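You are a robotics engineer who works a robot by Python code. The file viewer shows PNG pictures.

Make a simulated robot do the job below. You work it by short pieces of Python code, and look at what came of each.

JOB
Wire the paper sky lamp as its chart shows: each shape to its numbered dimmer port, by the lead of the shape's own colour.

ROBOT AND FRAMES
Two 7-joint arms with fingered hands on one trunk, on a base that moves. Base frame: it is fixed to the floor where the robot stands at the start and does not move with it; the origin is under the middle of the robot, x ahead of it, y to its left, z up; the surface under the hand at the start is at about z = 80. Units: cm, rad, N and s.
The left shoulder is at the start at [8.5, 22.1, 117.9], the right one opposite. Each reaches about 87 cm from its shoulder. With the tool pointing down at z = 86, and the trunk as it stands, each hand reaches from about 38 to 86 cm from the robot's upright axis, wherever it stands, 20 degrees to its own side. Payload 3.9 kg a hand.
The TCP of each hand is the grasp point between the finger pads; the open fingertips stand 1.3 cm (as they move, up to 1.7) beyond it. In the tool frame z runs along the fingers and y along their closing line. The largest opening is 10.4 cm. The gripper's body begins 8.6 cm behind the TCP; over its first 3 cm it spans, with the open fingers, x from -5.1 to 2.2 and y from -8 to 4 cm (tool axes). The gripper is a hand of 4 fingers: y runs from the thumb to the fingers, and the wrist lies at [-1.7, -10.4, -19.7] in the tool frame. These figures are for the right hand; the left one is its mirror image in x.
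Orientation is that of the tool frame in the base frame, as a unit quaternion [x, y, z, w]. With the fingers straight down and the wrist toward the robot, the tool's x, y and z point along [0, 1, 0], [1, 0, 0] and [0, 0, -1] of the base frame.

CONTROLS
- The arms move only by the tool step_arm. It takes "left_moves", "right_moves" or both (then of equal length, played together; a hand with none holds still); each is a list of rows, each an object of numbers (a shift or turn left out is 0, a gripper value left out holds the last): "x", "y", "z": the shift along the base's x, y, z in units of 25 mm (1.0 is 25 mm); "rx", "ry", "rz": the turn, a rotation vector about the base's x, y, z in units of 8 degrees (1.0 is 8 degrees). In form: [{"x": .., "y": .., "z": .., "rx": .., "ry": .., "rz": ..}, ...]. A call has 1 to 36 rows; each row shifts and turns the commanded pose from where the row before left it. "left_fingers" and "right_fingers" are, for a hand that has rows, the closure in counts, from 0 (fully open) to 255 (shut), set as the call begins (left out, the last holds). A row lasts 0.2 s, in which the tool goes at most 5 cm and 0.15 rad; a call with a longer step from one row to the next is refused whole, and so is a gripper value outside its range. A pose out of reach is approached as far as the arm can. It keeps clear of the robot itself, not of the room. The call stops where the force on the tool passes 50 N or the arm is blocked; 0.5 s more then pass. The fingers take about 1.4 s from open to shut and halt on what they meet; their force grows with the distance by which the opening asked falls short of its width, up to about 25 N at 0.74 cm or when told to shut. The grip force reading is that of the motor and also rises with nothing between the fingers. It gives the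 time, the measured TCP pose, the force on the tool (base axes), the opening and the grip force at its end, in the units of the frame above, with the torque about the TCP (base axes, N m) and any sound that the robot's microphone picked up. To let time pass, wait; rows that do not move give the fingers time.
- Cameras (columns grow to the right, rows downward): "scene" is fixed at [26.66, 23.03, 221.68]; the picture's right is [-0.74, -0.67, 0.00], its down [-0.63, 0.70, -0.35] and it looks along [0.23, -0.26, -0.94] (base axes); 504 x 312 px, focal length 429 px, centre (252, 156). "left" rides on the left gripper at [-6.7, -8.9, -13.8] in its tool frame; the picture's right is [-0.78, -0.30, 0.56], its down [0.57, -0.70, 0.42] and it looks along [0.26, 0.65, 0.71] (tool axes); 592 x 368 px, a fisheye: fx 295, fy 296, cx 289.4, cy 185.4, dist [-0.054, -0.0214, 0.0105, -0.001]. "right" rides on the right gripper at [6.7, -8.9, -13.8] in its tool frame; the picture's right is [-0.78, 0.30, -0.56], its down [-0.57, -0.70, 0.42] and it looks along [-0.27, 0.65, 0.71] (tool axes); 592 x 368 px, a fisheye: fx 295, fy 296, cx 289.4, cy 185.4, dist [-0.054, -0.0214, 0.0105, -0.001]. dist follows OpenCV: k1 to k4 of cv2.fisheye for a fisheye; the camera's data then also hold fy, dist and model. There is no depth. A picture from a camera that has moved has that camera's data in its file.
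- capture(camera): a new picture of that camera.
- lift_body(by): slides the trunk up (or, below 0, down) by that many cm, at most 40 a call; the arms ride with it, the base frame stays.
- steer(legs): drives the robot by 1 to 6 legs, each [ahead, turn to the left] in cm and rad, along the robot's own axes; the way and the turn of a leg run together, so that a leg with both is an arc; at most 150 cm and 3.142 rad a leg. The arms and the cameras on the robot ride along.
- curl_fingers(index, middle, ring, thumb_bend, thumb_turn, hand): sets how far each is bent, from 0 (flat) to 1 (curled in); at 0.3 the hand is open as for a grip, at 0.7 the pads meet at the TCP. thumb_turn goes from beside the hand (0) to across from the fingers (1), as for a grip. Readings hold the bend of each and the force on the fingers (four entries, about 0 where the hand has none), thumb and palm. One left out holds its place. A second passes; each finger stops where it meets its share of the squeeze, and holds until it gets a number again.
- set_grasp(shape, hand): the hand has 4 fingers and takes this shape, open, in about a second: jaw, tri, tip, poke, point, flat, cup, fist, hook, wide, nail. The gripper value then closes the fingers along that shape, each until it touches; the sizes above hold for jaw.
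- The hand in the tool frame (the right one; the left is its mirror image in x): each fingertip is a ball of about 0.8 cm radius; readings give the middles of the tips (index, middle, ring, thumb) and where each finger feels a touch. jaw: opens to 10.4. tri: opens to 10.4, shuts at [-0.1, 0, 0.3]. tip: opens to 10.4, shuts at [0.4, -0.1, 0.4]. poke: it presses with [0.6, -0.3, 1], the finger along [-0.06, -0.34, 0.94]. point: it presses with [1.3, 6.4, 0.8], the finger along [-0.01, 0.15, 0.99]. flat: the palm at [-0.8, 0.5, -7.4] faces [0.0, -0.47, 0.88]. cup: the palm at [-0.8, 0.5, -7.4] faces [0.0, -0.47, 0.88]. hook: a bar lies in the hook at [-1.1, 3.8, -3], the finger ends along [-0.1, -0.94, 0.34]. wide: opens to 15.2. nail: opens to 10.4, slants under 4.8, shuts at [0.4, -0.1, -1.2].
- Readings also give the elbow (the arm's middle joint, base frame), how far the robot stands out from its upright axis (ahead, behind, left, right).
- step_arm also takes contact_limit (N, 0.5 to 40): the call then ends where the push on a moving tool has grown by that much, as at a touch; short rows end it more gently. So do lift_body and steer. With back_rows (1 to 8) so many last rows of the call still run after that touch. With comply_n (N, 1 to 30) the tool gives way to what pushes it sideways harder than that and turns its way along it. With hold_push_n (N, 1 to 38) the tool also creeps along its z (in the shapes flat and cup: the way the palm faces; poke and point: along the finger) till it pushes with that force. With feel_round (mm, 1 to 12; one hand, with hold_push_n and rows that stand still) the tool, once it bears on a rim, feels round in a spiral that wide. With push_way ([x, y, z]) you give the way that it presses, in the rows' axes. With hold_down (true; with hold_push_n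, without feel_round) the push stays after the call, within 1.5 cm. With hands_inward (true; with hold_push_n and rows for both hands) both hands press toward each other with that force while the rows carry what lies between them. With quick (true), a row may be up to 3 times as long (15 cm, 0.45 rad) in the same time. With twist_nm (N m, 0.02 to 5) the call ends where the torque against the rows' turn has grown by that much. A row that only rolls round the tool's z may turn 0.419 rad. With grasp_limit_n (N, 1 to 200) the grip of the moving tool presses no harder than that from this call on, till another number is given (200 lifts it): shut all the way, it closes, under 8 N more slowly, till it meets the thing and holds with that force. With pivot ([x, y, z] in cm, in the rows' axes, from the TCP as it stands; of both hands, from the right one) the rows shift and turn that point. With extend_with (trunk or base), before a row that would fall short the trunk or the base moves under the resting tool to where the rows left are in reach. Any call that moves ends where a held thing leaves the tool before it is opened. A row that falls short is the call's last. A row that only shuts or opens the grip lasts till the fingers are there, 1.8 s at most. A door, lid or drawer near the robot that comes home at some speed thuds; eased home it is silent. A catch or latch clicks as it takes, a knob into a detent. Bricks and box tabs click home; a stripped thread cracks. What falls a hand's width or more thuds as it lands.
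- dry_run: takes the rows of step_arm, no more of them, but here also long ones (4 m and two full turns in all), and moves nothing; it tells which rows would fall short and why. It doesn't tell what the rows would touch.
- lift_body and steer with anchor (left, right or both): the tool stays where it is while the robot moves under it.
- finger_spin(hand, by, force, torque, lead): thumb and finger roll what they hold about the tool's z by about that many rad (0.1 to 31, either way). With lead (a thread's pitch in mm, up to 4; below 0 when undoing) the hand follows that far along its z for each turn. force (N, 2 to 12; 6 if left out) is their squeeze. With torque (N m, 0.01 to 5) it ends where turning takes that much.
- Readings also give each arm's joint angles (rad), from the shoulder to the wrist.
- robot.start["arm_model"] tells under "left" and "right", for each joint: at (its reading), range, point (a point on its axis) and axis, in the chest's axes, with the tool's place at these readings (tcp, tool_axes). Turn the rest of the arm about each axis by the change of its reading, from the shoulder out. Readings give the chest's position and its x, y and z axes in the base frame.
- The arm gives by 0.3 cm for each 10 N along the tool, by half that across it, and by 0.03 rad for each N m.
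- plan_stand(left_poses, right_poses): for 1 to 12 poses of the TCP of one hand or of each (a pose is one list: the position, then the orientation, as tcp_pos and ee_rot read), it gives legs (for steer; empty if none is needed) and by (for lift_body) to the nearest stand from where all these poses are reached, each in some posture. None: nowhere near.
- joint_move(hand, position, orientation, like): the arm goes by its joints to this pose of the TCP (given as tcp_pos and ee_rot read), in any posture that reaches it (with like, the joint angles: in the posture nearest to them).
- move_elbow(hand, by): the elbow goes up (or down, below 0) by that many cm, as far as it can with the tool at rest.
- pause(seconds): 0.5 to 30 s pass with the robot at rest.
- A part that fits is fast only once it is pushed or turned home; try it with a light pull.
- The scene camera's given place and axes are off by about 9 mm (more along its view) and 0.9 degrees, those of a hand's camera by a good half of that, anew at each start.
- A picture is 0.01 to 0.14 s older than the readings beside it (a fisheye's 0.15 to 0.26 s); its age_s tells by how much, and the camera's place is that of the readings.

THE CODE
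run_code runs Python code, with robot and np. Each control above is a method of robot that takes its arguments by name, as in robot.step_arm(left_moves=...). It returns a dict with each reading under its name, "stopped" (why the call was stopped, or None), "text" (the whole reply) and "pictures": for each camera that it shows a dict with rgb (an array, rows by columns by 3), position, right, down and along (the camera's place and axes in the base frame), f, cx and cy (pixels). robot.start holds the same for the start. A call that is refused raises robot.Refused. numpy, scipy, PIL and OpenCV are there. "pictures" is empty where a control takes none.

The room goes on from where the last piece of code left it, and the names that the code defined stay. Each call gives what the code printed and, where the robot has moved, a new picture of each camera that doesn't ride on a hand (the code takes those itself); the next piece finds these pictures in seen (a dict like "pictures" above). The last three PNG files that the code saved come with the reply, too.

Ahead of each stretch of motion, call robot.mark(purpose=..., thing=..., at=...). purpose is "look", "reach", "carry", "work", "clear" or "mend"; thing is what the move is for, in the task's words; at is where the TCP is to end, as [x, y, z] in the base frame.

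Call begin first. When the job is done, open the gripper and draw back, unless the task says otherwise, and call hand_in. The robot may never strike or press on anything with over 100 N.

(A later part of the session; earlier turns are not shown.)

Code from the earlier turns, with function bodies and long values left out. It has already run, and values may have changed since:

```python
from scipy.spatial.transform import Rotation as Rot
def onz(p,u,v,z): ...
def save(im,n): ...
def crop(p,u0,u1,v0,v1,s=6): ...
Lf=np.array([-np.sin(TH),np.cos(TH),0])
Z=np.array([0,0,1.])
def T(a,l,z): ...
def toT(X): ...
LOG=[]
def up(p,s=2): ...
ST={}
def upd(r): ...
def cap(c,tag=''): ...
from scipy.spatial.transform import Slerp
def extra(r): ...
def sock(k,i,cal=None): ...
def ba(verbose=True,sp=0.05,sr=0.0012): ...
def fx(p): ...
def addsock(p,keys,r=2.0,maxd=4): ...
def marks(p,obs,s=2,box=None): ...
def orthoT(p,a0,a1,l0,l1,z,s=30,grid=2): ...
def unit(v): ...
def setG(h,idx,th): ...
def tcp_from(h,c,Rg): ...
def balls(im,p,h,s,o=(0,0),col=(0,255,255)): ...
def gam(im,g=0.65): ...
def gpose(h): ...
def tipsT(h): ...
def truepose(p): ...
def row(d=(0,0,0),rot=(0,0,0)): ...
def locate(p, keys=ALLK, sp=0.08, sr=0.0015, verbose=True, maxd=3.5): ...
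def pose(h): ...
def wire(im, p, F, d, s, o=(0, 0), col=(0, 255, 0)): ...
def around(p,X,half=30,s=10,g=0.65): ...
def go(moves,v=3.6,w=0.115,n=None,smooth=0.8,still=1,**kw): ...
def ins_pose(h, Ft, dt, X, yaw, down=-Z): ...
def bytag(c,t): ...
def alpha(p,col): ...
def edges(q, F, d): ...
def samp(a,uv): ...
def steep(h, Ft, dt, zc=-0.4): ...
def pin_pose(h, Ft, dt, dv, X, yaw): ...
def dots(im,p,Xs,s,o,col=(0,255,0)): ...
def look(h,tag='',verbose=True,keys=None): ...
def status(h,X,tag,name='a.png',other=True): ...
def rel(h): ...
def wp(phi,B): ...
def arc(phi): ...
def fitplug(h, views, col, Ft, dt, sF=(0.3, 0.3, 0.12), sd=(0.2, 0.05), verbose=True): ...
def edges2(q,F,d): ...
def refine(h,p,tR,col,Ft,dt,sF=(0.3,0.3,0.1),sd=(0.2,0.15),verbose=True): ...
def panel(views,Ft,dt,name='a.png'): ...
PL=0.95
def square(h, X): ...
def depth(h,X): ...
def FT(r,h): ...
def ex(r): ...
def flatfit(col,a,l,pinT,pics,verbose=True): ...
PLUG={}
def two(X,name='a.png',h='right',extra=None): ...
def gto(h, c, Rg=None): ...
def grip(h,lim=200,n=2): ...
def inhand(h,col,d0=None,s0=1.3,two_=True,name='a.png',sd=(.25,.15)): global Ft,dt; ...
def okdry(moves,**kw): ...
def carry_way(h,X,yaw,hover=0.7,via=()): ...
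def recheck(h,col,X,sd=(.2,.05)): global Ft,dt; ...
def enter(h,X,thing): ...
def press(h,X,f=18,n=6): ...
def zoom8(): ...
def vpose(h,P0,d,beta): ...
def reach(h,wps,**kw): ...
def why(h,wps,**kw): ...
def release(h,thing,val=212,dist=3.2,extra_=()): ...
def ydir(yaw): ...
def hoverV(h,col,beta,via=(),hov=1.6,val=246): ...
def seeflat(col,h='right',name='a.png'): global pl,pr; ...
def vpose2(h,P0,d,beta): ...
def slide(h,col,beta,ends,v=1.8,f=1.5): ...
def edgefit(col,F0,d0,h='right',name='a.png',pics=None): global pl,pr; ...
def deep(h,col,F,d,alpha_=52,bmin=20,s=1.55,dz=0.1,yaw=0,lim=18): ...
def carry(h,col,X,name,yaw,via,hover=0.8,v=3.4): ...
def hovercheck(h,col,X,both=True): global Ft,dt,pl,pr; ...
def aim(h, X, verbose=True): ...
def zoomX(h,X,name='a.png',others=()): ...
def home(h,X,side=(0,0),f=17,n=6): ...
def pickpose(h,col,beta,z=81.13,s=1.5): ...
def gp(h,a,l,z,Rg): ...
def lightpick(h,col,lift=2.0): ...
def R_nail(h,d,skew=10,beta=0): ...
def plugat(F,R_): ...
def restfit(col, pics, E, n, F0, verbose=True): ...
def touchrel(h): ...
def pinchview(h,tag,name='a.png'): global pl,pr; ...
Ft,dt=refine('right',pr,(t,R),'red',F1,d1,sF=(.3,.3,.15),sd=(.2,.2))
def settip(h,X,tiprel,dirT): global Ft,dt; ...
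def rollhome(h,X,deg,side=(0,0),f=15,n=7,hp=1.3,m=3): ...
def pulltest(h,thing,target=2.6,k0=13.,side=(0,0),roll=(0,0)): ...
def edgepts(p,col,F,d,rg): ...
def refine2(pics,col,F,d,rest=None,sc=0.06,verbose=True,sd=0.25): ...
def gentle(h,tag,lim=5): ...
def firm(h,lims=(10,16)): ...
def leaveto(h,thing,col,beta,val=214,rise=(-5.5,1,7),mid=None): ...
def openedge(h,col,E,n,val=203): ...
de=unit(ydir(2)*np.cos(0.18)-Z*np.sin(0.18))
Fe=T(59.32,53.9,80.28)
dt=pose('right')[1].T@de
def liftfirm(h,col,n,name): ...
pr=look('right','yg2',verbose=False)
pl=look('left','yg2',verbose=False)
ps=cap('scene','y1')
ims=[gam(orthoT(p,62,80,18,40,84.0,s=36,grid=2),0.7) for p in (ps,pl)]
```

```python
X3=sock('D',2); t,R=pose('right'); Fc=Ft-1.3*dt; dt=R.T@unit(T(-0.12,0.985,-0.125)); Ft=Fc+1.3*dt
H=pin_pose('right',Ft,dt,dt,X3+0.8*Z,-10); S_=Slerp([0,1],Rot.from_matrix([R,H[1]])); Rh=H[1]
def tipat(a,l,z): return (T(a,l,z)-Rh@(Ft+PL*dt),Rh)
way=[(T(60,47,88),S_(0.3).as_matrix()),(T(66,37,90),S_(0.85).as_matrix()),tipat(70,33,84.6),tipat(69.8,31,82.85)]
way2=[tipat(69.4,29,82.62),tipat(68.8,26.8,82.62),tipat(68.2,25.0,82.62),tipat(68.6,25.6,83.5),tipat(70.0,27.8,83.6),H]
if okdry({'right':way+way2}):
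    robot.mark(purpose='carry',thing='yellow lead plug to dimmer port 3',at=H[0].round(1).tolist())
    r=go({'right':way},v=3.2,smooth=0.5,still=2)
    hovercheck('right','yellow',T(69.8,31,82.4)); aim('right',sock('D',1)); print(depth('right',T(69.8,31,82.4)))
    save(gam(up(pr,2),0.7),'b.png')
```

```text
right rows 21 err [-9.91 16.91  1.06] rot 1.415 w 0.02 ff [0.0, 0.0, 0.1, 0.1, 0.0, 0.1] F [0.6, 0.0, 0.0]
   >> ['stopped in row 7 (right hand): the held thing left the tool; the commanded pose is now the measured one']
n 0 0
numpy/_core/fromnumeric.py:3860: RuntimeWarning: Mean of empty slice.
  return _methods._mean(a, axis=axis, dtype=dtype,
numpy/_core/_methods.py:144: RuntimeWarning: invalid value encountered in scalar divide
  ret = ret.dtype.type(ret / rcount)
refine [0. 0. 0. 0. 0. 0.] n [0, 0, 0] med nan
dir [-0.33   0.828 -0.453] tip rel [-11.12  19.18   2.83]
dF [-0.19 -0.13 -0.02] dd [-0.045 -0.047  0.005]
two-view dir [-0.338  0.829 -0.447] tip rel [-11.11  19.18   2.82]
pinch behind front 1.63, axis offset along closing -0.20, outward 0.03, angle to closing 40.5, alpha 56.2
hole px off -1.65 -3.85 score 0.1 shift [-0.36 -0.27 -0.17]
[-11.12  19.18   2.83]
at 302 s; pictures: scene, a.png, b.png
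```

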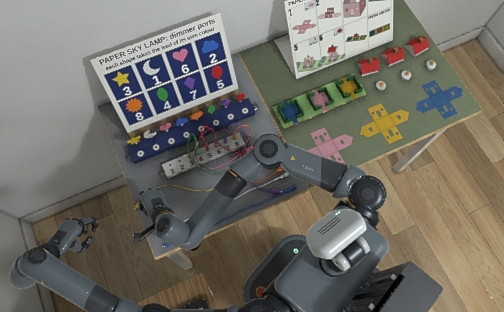

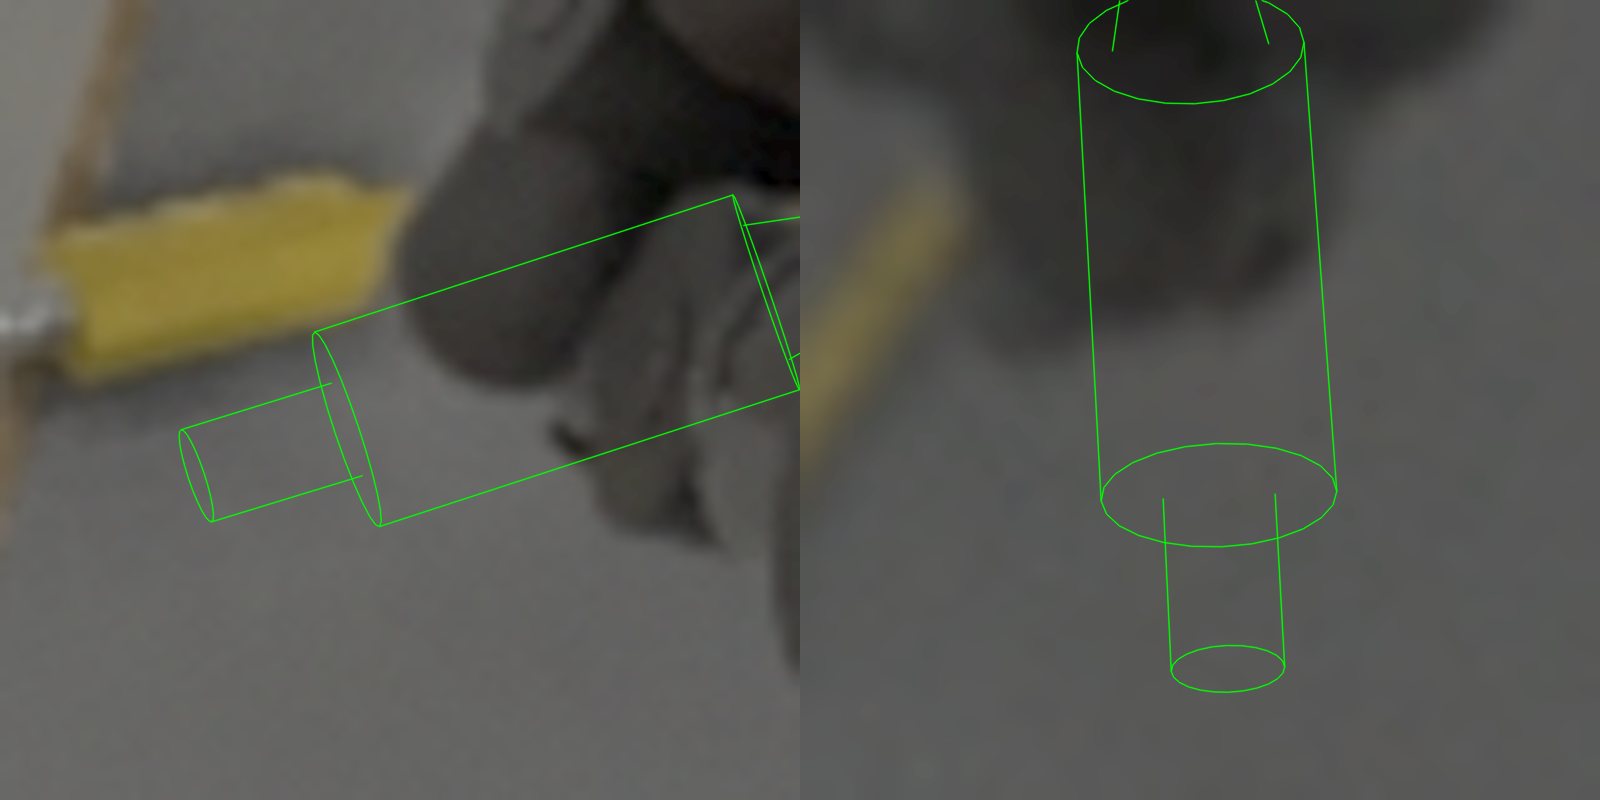

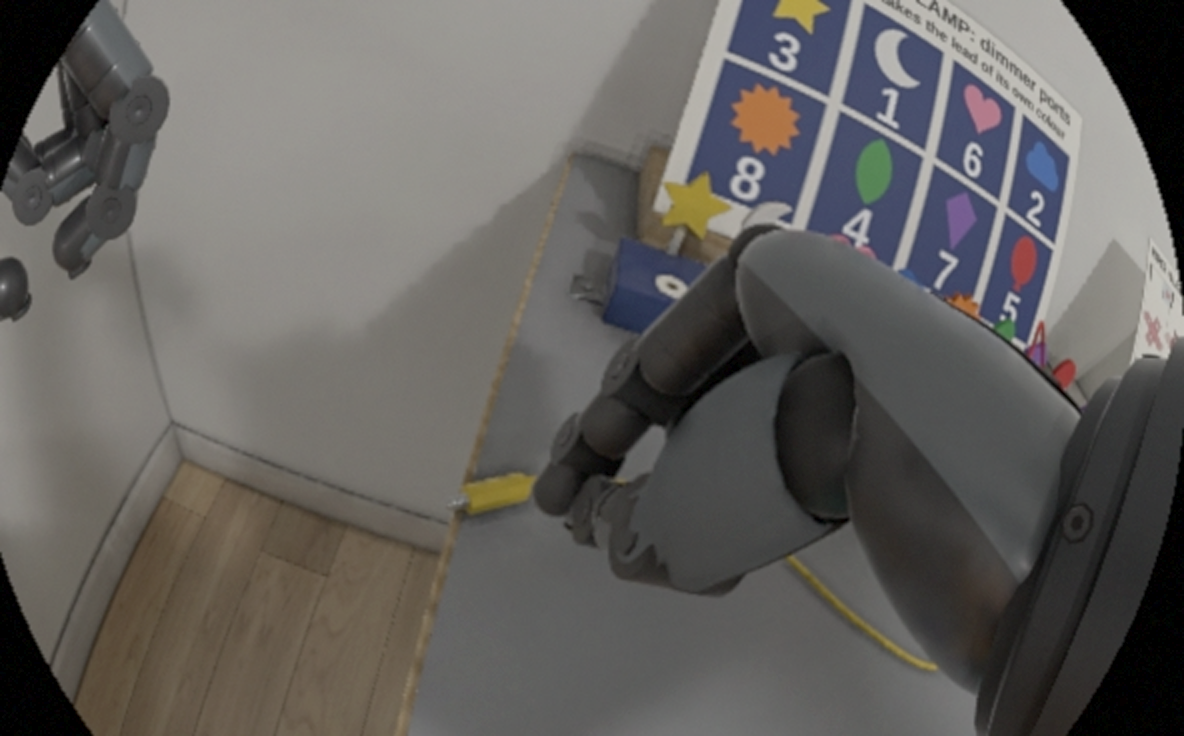

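```python
print(LOG[-1].get('heard'),ST['right_fingertips'])
pr=look('right','yd',verbose=False); pl=look('left','yd',verbose=False); ps=cap('scene','yd')
X=onz(fx(pr),247,247,80.7); print(toT(X))
PLUG['yellow']=flatfit('yellow',*toT(X)[:2],(0,1),[pr,pl]); c,d=PLUG['yellow']
two(c,'a.png','right',extra=(c+1.3*d,d)); save(gam(crop(ps,130,330,80,260,6),0.75),'b.png')
```

```text
None [[0.51, -0.24, 0.11], [-1.09, -0.25, -5.74], [-3.02, -0.42, -6.49], [-0.52, -0.22, -0.01]]
[63.34141022 50.20057307 80.7       ]
yellow centre [63.54 50.18 80.68] dir [-0.546  0.837  0.   ] cost -35.1
at 302 s; pictures: a.png, b.png
```

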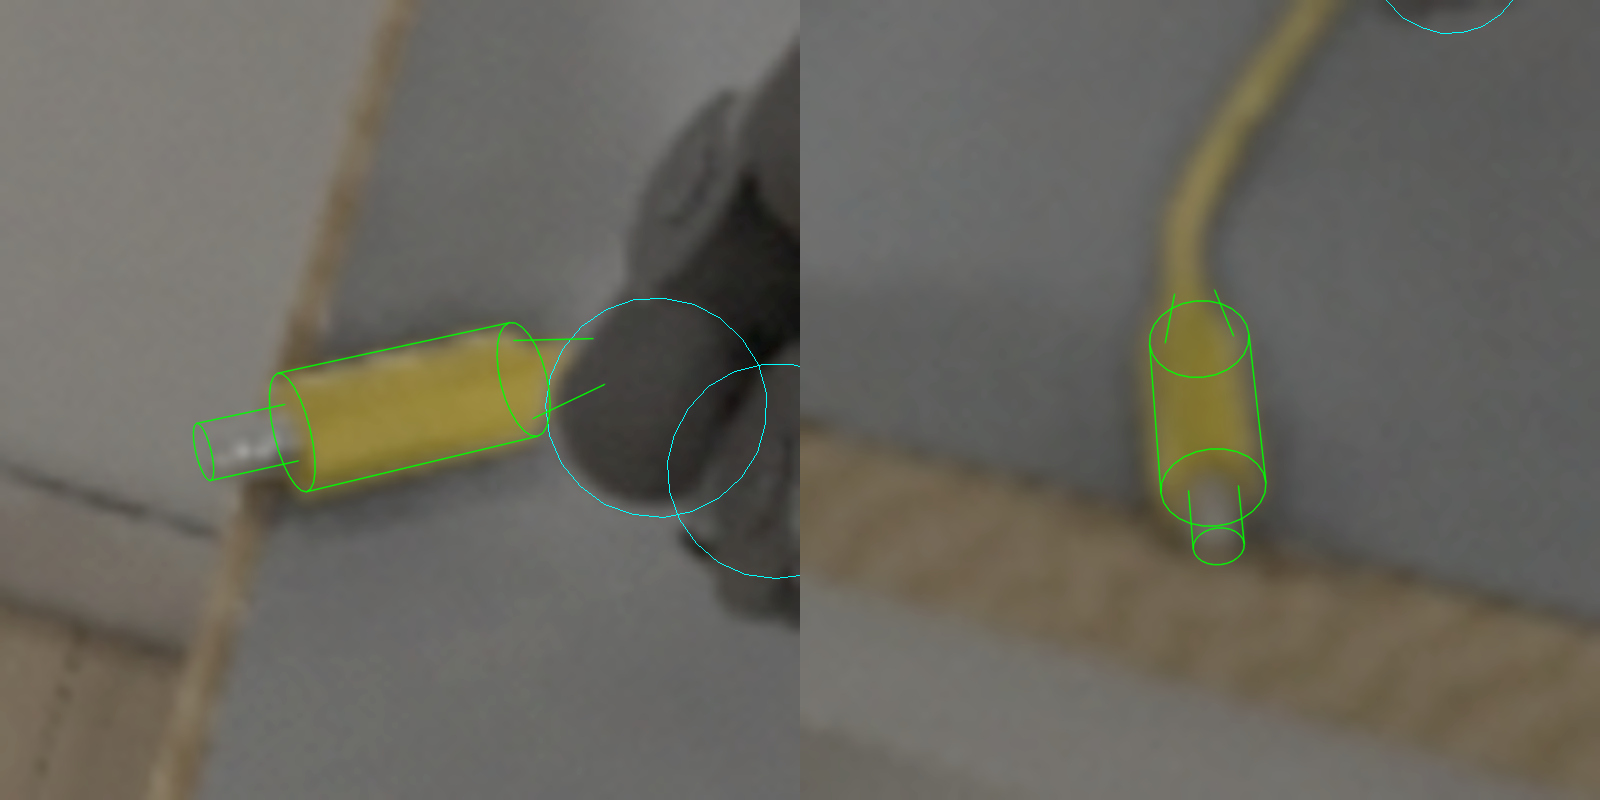

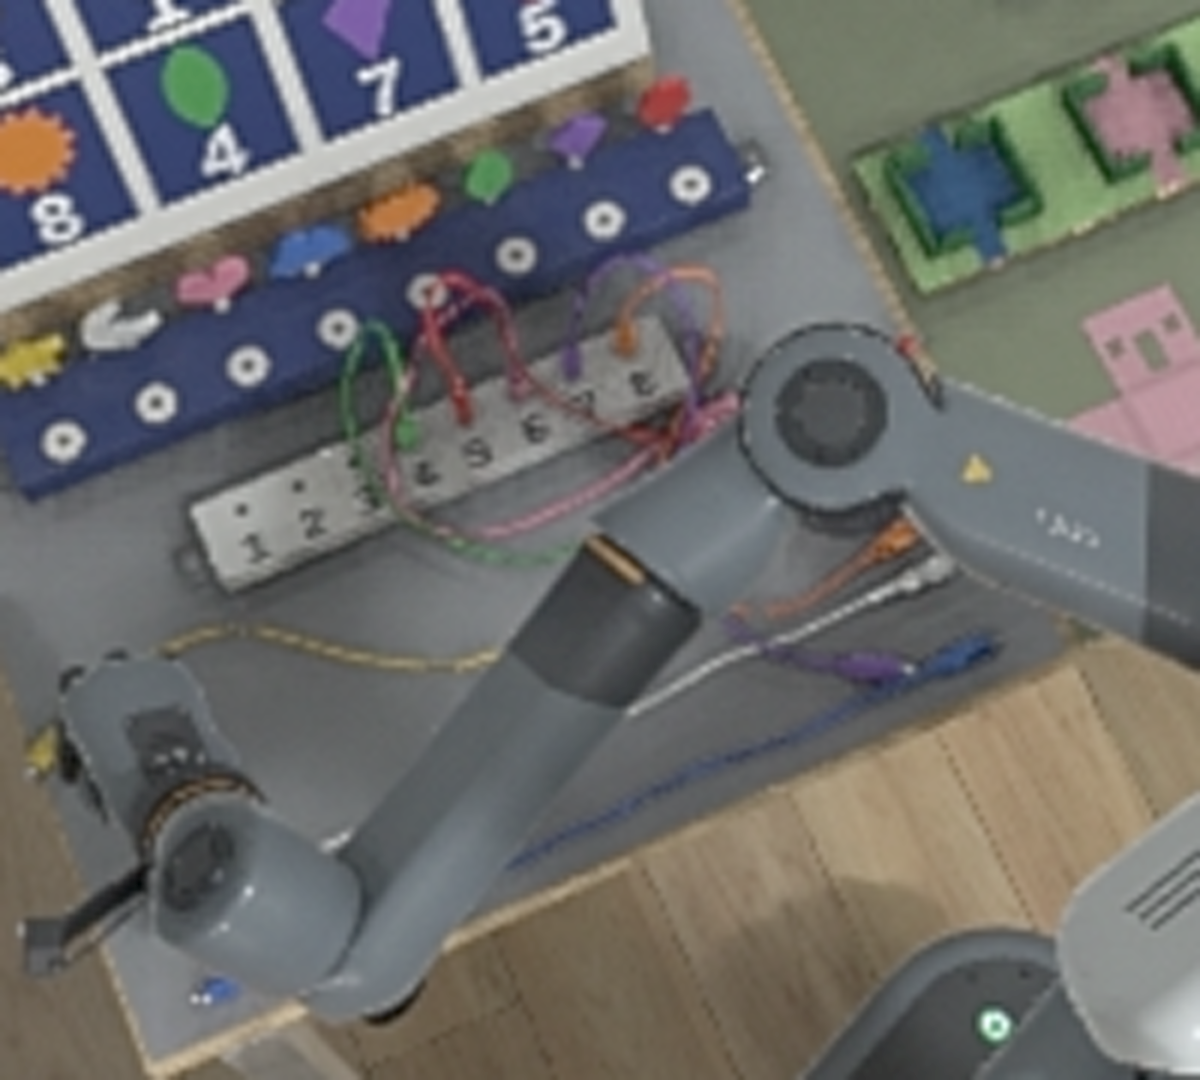

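```python
c,d=PLUG['yellow']; P0=c-2.05*d; P0[2]=81.3; V=vpose('right',P0,d,30)
way=[(V[0]+3*Z,V[1]),(V[0]+1.4*Z,V[1])]
if okdry({'right':way}):
    robot.mark(purpose='mend',thing='yellow lead plug',at=V[0].round(1).tolist())
    r=go({'right':way},v=2.5,still=2,right_fingers=246)
    seeflat('yellow'); print(tipsT('right').round(2),ST['right_fingertips'])
```

```text
right rows 9 err [ 0.03 -0.05  0.11] rot 0.006 w 0.42 ff [0.1, 0.0, 0.0, 0.1, 0.0, 0.0] F [0.1, 1.1, -0.5]
yellow centre [63.63 50.01 80.68] dir [-0.557  0.83   0.   ] cost -48.2
[[65.71 48.99 82.74]
 [65.66 44.83 86.29]
 [65.75 42.82 86.21]
 [63.84 47.98 82.84]] [[0.7, 0.92, 0.42], [-1.2, -0.39, -4.54], [-2.99, -0.66, -5.41], [0.03, -1.09, 0.27]]
at 304 s; pictures: scene, a.png
```

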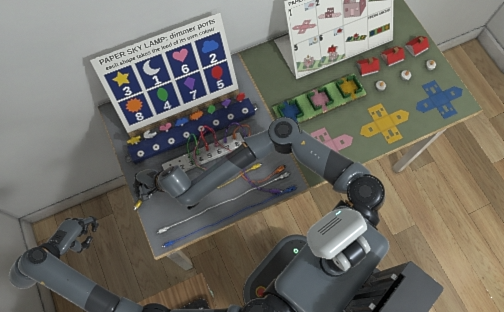

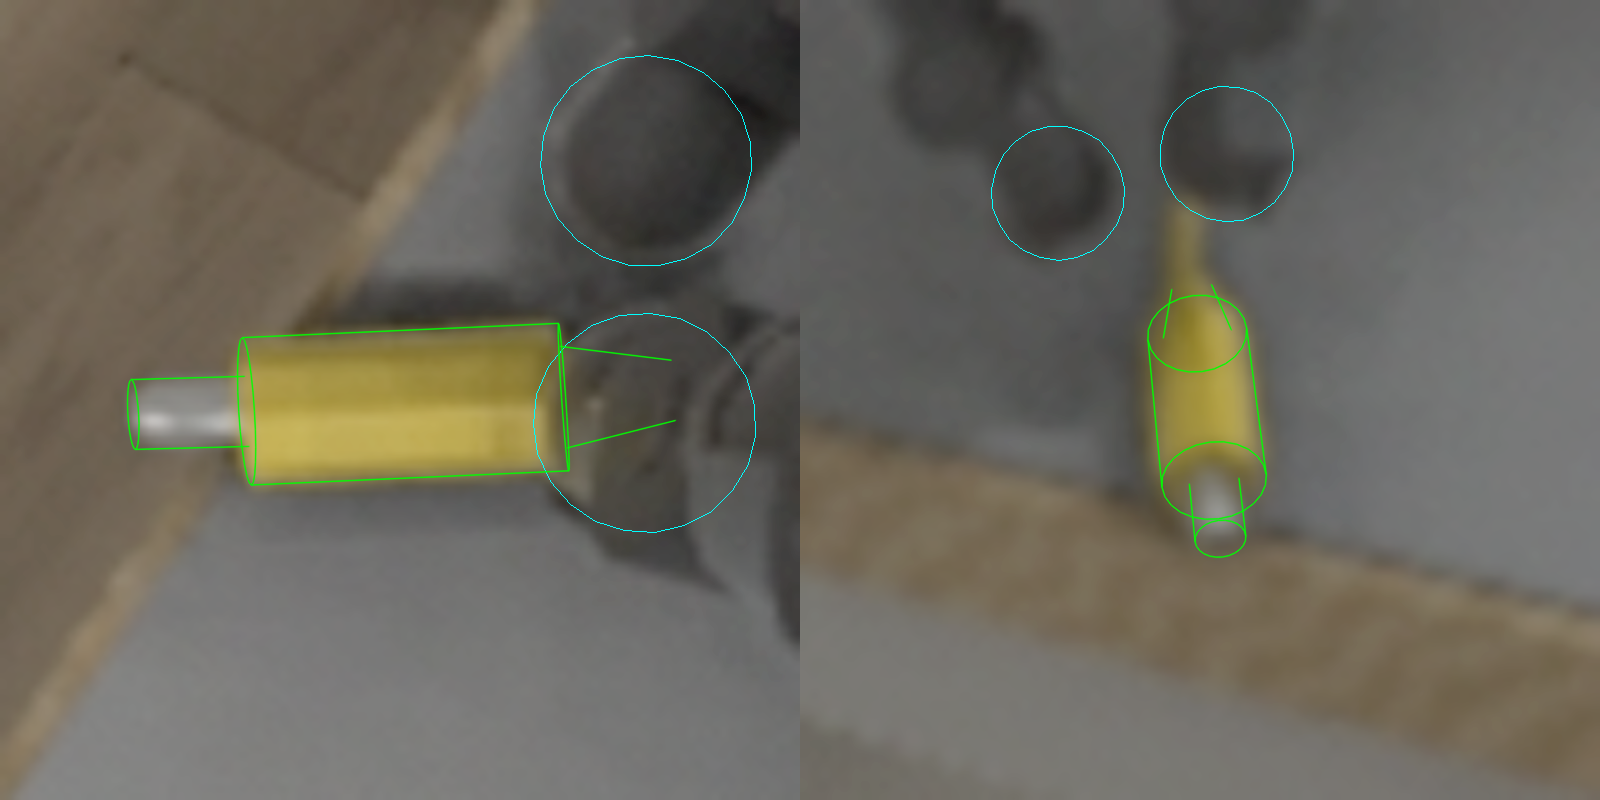

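```python
r=slide('right','yellow',30,[(T(65.0,49.8,81.22),ydir(-18),32),(T(65.4,51.2,81.22),ydir(-6),34)],v=1.0)
EF=openedge('right','yellow',T(65.3,51.3,80.1),Lf)
```

```text
right rows 5 err [-0.05 -0.05  0.01] rot 0.009 w 0.42 ff [0.1, 0.0, 0.0, 0.0, 0.0, 0.0] F [0.8, -0.5, 0.2]
right rows 9 err [-0.06  0.11 -0.21] rot 0.010 w 0.29 ff [0.0, 0.1, 0.0, 0.0, 2.1, 0.0] F [-0.8, 0.3, 2.2]
[[66.4  51.35 80.98]
 [64.28 51.27 81.08]]
fit [0.102 0.051 0.113 0.061 0.074] Ft [81.32 24.08 79.96] dt [ 0.356  0.911 -0.209] cost -29.6
front [65.33 54.13 79.79] dir [ 0.025  0.943 -0.333] droop 19.4
front [65.3  54.17 79.84] dir [-0.02   0.972 -0.234] droop 13.5
front [65.44 54.09 79.54] own [65.38 54.1  79.51] dir [ 0.033  0.937 -0.349] droop 20.4 n [42, 44] cost 59.7
pinch [65.29 52.67 80.3 ]
pinch [65.33 52.66 80.2 ]
pinch [65.33 52.64 80.06]
[[67.47 51.19 81.11]
 [63.56 51.54 81.43]]
at 309 s; pictures: scene, a.png
```

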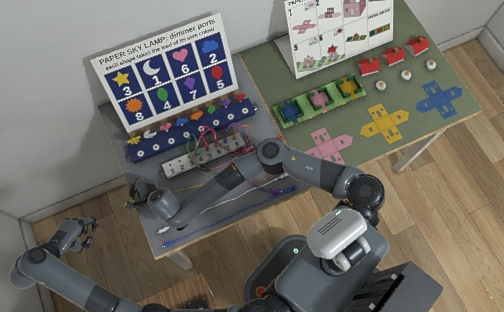

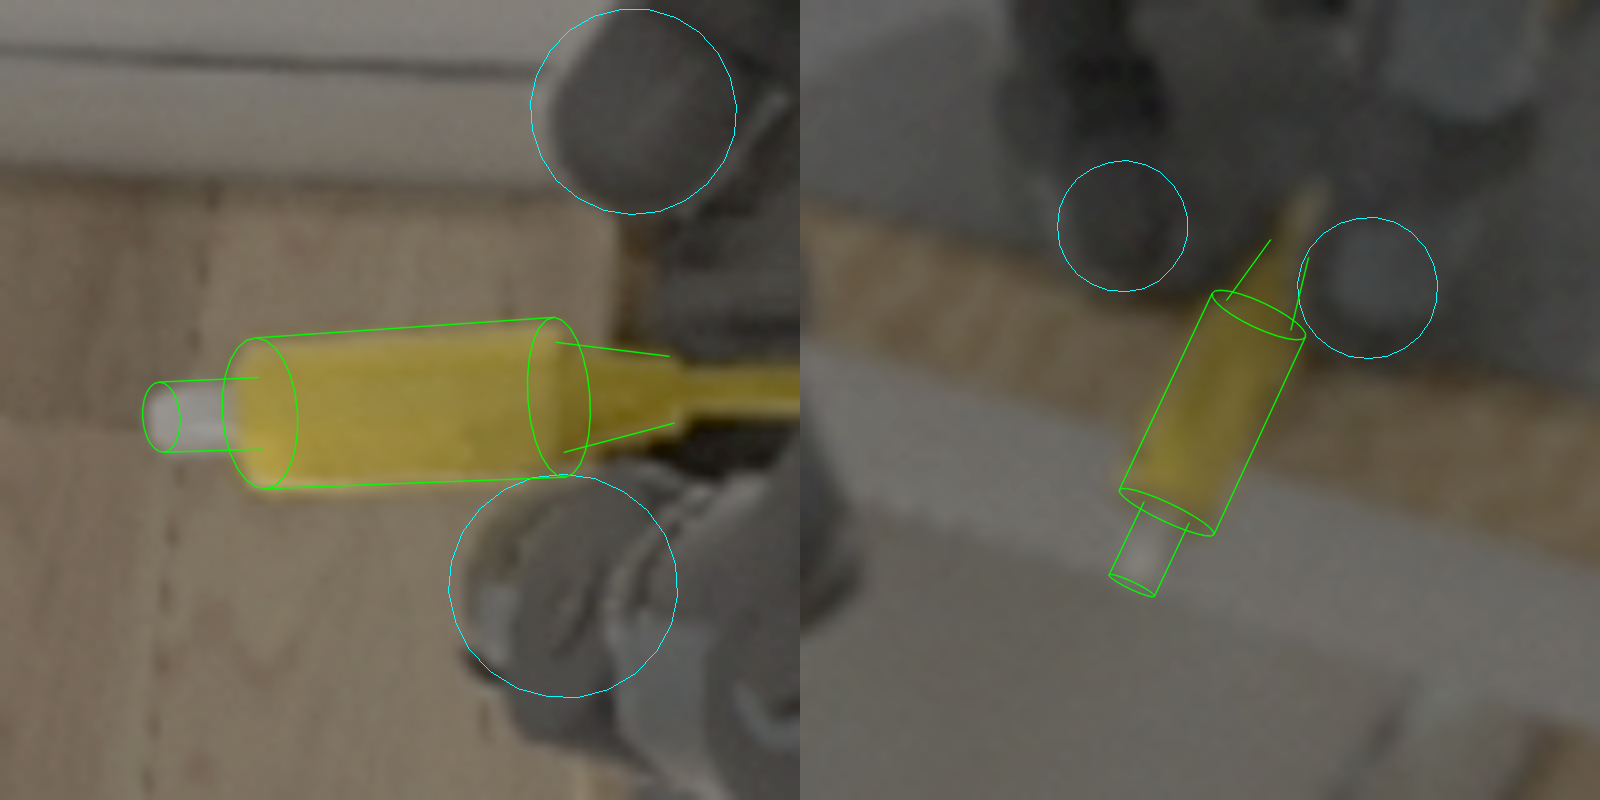

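```python
de=unit(ydir(1)*np.cos(0.3)-Z*np.sin(0.3)); Fe=T(65.35,54.13,79.73)
r=deep('right','yellow',Fe,de,alpha_=44,s=1.55,dz=0.08,yaw=0)
dt=pose('right')[1].T@de
o=gentle('right','yg3')
```

```text
beta 29 pinch [65.32 52.63 80.11]
right rows 6 err [ 0.04 -0.05 -0.01] rot 0.006 w 2.12 ff [2.0, 0.0, 0.0, 0.1, 0.0, 0.0] F [0.6, 1.3, 0.6]
[[67.24 52.23 80.05]
 [63.61 53.07 80.26]]
touch outward [-0.01 -0.06] gap 2.24 [5.7, 0.0, 0.0, 0.1, 5.7, 0.0]
[[0.73, 0.8, 0.54], [-1.16, -0.28, -5.25], [-3.02, -0.75, -6.02], [-0.07, -1.28, 0.34]] [[0.53, 0.27, 0.48], None, None, [0.26, -0.77, 0.44]] [] ('F', [0.1, 0.2, 1.2], 'mean', [-0.1, 0.4, 0.2])
at 312 s; pictures: scene, a.png
```

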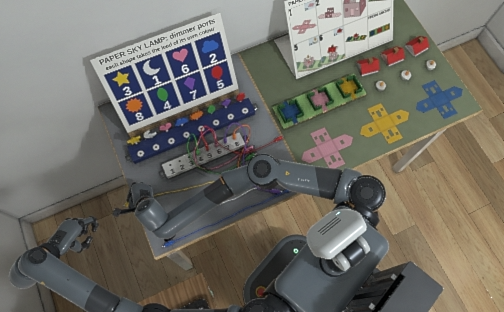

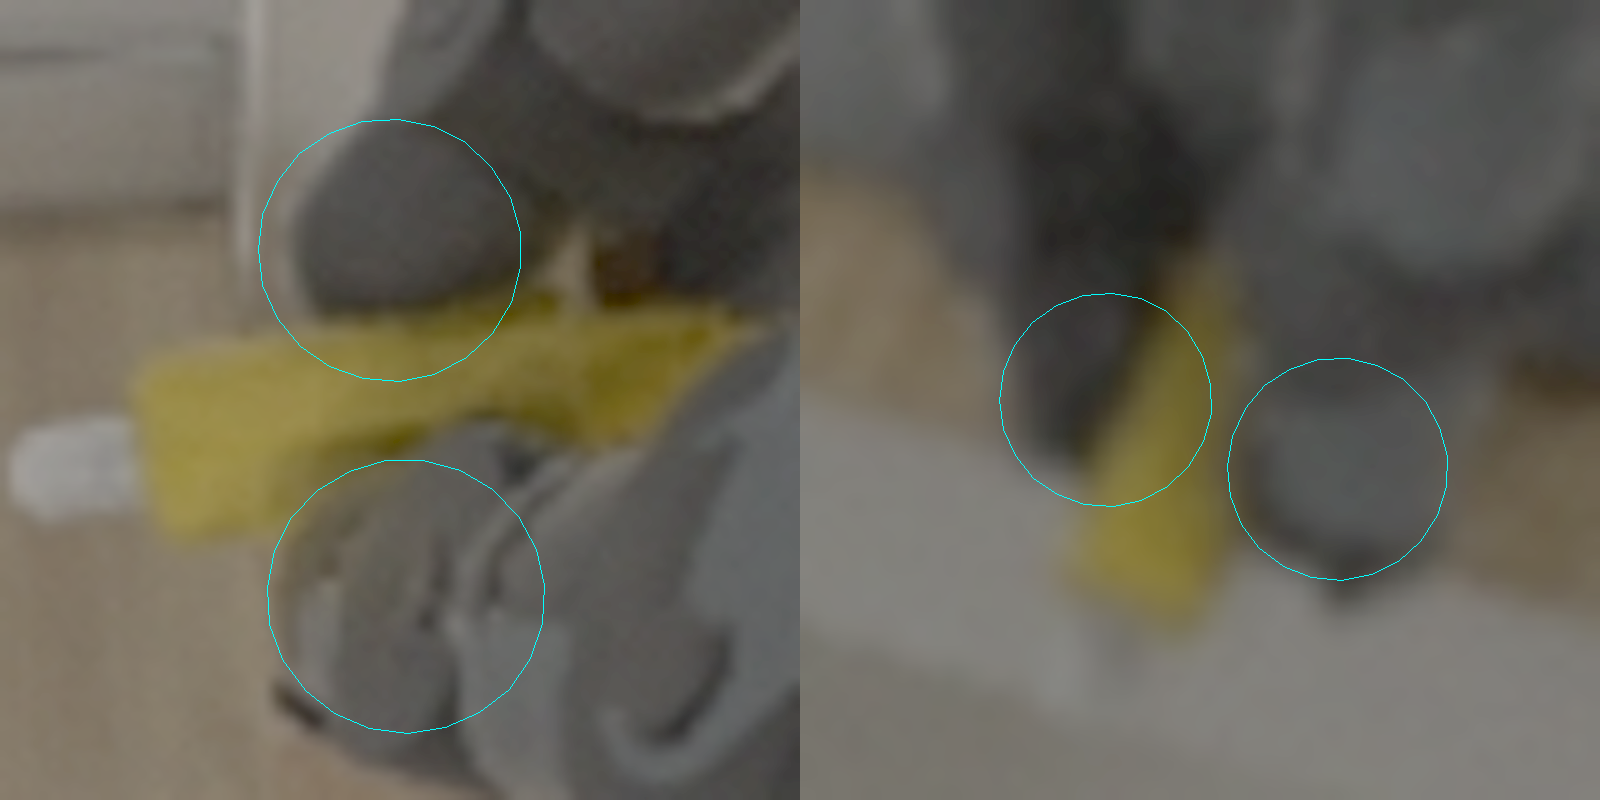

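```python
def liftfirm(h,col,n,name,lim=10):
    t,R=pose(h); robot.mark(purpose='carry',thing=col+' lead plug to '+name,at=(t+0.4*n+2*Z).round(1).tolist())
    r=upd(robot.step_arm(**{h+'_moves':[row(),row(0.15*n+0.1*Z),row(0.15*n+0.5*Z),row(0.1*n+0.8*Z),row(0.55*Z),row(),row()],h+'_fingers':255},grasp_limit_n=lim)); o=touchrel(h); print(r[h+'_fingertips'][0],r[h+'_fingertips'][3],ex(r),FT(r,h))
    return o
o=liftfirm('right','yellow',Lf,'dimmer port 3')
pr=look('right','yg4',verbose=False); pl=look('left','yg4',verbose=False)
inhand('right','yellow',d0=de,s0=1.5,two_=True,sd=(.25,.1))
```

```text
touch outward [-0.03  0.  ] gap 2.25 [10.2, 0.1, 0.0, 0.1, 10.2, 0.1]
[0.73, 0.8, 0.54] [-0.18, -1.25, 0.32] [] ('F', [-0.0, 0.1, -0.5], 'mean', [-0.3, -0.2, -0.2])
fit [-0.056  0.03  -0.001  0.002 -0.003] Ft [ 1.13 -0.75  1.47] dt [ 0.607 -0.349  0.714] cost -17.8
coarse dir [-0.002  0.956 -0.294]
pinch behind front 1.44, axis offset along closing -0.03, outward 0.01, angle to closing -0.2, alpha 44.1
refine [-0.028 -0.019  0.023  0.033 -0.039 -0.913] n [14, 13, 1] med 0.94
fine dir [-0.046  0.962 -0.269] cam over plug 2.65
pinch behind front 1.42, axis offset along closing 0.00, outward 0.03, angle to closing -2.7, alpha 45.6
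at 314 s; pictures: scene, a.png
```

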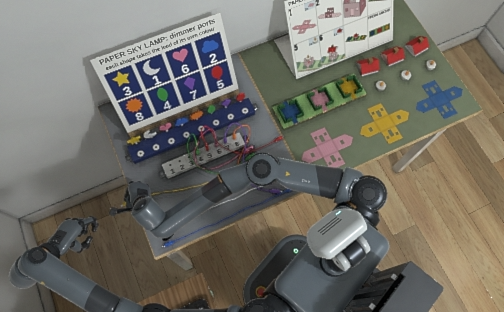

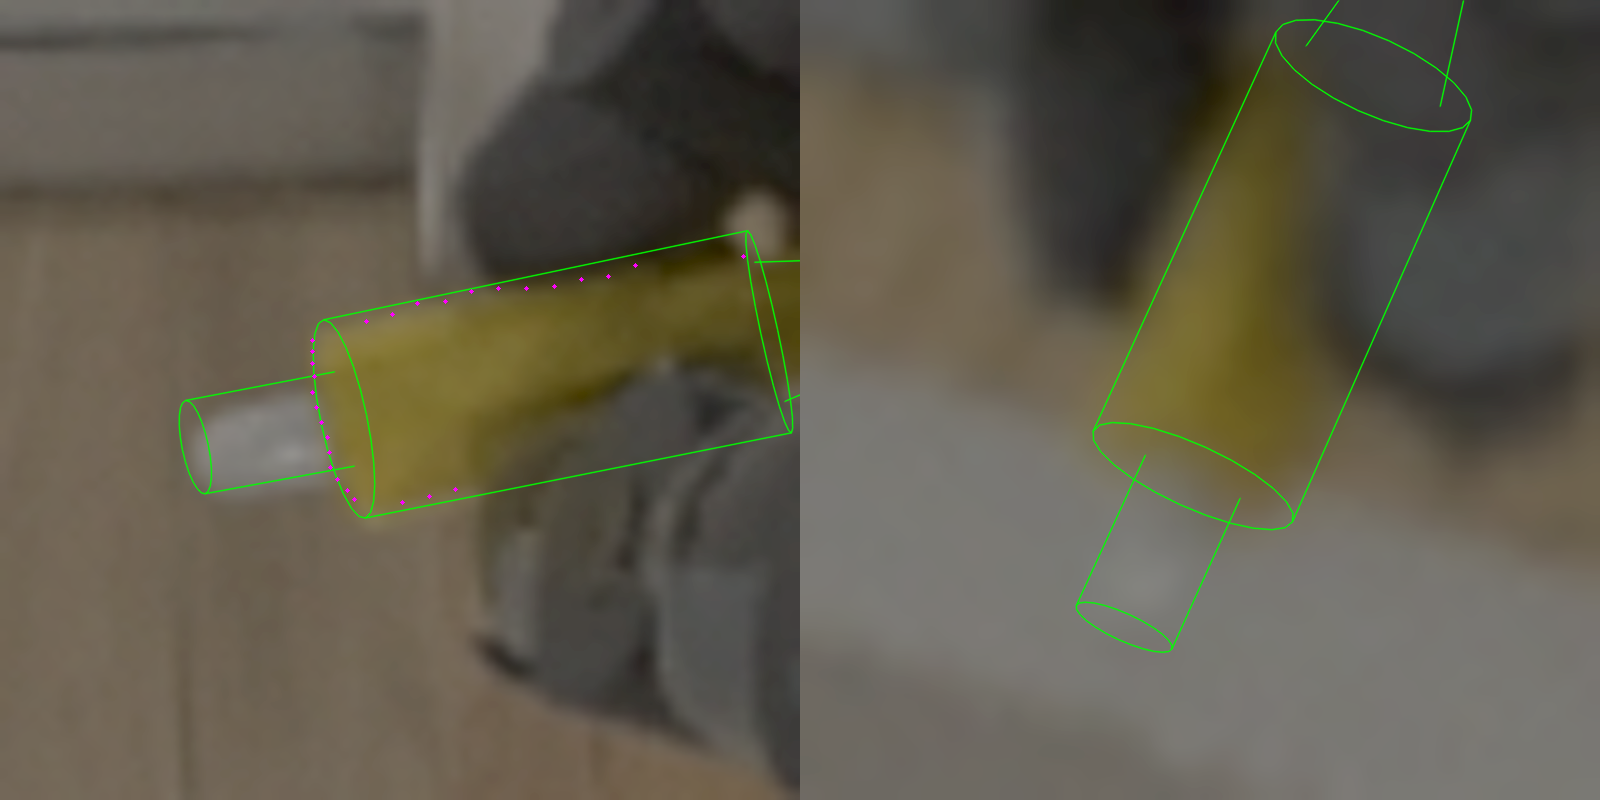

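```python
import inspect
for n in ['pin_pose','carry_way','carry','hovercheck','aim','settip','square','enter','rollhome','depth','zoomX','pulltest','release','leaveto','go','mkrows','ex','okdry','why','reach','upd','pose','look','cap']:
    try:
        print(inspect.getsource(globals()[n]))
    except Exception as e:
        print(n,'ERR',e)
```

```text
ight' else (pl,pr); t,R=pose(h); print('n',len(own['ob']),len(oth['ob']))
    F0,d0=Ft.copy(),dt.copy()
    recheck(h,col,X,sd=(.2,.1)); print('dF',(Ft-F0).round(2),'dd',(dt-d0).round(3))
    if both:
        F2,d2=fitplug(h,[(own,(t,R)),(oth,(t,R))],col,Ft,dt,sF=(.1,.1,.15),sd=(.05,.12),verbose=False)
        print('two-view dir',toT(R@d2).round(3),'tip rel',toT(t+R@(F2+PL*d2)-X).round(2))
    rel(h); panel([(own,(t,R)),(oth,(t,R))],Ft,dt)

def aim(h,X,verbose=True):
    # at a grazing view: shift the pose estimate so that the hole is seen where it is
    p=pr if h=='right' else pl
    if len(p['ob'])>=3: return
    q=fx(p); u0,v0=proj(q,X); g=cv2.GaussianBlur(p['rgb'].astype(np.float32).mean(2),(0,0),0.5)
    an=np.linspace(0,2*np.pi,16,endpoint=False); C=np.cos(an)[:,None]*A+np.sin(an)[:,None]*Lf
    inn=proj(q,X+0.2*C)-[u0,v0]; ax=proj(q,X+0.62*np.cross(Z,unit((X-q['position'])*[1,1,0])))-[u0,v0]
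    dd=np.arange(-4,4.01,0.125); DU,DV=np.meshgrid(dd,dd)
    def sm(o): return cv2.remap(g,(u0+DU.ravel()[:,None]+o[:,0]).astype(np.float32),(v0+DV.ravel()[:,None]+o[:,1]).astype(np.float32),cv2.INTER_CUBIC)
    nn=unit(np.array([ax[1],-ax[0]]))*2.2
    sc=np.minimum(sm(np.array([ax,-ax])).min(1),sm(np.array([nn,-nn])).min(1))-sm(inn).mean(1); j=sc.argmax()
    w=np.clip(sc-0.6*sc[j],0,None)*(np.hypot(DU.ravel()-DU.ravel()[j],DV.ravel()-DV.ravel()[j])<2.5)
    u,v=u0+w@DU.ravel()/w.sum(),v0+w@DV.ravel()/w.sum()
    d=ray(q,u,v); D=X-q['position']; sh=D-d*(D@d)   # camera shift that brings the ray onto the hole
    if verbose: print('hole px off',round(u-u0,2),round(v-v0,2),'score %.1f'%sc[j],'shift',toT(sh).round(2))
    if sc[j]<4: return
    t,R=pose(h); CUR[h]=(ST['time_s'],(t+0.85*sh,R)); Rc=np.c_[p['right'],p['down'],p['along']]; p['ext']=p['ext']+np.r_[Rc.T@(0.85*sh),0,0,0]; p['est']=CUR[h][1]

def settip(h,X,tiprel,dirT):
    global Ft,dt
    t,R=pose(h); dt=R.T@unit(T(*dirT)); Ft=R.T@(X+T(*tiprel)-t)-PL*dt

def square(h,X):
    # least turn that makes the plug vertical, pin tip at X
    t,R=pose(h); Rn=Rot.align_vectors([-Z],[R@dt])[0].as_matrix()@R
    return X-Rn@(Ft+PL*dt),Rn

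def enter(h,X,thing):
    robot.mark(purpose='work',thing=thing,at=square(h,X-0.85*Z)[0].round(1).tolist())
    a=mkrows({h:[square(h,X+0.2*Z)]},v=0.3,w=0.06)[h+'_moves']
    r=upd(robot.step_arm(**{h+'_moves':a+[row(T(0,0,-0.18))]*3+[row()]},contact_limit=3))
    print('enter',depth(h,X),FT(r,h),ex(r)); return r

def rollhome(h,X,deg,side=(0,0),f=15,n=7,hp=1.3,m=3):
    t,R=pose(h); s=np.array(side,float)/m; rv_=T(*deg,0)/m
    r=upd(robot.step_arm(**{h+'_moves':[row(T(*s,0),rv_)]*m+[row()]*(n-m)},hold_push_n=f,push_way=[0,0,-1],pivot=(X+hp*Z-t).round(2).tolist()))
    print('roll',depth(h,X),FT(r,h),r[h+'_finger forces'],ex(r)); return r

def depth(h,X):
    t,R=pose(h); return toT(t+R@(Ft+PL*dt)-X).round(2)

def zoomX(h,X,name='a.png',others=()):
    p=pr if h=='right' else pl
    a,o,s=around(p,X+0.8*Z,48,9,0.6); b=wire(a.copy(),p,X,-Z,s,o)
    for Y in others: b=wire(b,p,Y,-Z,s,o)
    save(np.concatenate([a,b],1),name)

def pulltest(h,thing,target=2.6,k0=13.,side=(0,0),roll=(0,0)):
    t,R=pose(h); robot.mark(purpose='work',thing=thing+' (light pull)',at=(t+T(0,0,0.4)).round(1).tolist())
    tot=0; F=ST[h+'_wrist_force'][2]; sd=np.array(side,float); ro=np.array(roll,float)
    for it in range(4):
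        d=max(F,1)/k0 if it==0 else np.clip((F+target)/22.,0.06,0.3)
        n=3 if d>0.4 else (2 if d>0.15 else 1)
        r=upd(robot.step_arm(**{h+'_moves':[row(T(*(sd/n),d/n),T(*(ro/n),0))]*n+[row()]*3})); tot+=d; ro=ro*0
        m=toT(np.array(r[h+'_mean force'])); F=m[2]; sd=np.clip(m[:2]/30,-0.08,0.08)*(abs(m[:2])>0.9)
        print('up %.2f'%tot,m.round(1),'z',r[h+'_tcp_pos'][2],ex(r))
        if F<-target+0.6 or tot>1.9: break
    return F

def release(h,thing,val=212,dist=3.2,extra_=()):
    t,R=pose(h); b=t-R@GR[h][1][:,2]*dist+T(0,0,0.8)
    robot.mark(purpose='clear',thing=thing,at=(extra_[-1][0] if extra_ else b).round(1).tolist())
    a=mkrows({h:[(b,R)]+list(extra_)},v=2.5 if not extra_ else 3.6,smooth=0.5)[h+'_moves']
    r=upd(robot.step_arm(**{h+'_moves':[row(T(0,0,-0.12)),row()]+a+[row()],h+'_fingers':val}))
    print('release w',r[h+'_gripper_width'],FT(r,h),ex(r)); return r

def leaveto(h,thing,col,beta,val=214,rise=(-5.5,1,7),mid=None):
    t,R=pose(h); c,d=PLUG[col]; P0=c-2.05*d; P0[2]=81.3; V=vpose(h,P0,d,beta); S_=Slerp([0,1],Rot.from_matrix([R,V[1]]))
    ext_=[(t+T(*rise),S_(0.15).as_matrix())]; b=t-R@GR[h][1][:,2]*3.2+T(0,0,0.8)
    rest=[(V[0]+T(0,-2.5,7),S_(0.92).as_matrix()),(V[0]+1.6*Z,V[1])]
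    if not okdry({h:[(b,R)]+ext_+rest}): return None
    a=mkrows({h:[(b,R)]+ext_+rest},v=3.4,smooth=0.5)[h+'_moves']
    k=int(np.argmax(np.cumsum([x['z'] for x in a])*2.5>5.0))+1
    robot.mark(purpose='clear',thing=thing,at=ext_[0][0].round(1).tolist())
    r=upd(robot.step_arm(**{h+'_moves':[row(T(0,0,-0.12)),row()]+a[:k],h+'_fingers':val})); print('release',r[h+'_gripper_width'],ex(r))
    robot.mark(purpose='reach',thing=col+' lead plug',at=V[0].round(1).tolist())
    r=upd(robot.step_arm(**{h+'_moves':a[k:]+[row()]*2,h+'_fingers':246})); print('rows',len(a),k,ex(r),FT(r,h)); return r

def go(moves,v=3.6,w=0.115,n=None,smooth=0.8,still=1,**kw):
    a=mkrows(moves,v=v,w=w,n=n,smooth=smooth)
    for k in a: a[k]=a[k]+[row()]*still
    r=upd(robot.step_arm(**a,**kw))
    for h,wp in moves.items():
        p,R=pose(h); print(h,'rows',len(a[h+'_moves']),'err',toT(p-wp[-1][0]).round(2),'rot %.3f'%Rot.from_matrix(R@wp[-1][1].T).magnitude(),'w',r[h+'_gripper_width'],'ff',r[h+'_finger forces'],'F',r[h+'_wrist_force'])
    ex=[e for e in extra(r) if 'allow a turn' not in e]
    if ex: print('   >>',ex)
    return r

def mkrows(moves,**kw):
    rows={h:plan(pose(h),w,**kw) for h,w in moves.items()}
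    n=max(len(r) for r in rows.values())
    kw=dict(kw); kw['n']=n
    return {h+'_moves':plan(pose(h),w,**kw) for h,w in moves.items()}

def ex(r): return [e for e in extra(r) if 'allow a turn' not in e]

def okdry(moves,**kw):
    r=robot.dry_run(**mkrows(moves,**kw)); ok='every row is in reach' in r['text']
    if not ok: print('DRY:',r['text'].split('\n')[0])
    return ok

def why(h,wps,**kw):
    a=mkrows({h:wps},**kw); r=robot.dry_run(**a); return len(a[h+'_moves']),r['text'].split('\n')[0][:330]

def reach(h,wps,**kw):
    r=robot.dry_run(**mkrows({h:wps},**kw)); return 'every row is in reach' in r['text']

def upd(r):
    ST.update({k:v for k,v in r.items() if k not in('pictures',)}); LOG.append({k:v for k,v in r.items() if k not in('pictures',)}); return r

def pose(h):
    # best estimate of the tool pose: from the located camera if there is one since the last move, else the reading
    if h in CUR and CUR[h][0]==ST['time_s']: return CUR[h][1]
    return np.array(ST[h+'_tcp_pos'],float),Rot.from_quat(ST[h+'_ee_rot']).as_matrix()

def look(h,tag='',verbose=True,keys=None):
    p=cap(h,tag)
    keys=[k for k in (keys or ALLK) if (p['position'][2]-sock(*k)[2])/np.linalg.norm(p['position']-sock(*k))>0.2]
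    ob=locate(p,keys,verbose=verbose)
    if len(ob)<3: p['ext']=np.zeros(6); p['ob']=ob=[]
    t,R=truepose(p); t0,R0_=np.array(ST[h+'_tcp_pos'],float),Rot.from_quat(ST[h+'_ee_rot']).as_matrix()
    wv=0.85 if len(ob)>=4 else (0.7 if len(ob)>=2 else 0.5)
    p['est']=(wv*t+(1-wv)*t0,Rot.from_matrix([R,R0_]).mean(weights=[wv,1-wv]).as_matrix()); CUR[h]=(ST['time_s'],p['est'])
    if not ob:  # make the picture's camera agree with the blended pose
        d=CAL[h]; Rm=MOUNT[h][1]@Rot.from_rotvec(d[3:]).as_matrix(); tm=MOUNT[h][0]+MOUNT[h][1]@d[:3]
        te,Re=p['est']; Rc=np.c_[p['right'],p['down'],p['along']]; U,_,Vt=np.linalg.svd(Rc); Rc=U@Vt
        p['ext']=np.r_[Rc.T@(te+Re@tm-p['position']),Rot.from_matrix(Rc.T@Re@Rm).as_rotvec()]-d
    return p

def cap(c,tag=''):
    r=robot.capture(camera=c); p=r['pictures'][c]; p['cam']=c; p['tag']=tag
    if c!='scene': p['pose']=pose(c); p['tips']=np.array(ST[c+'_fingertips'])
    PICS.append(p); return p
at 314 s; pictures: none, as the robot has not moved
```

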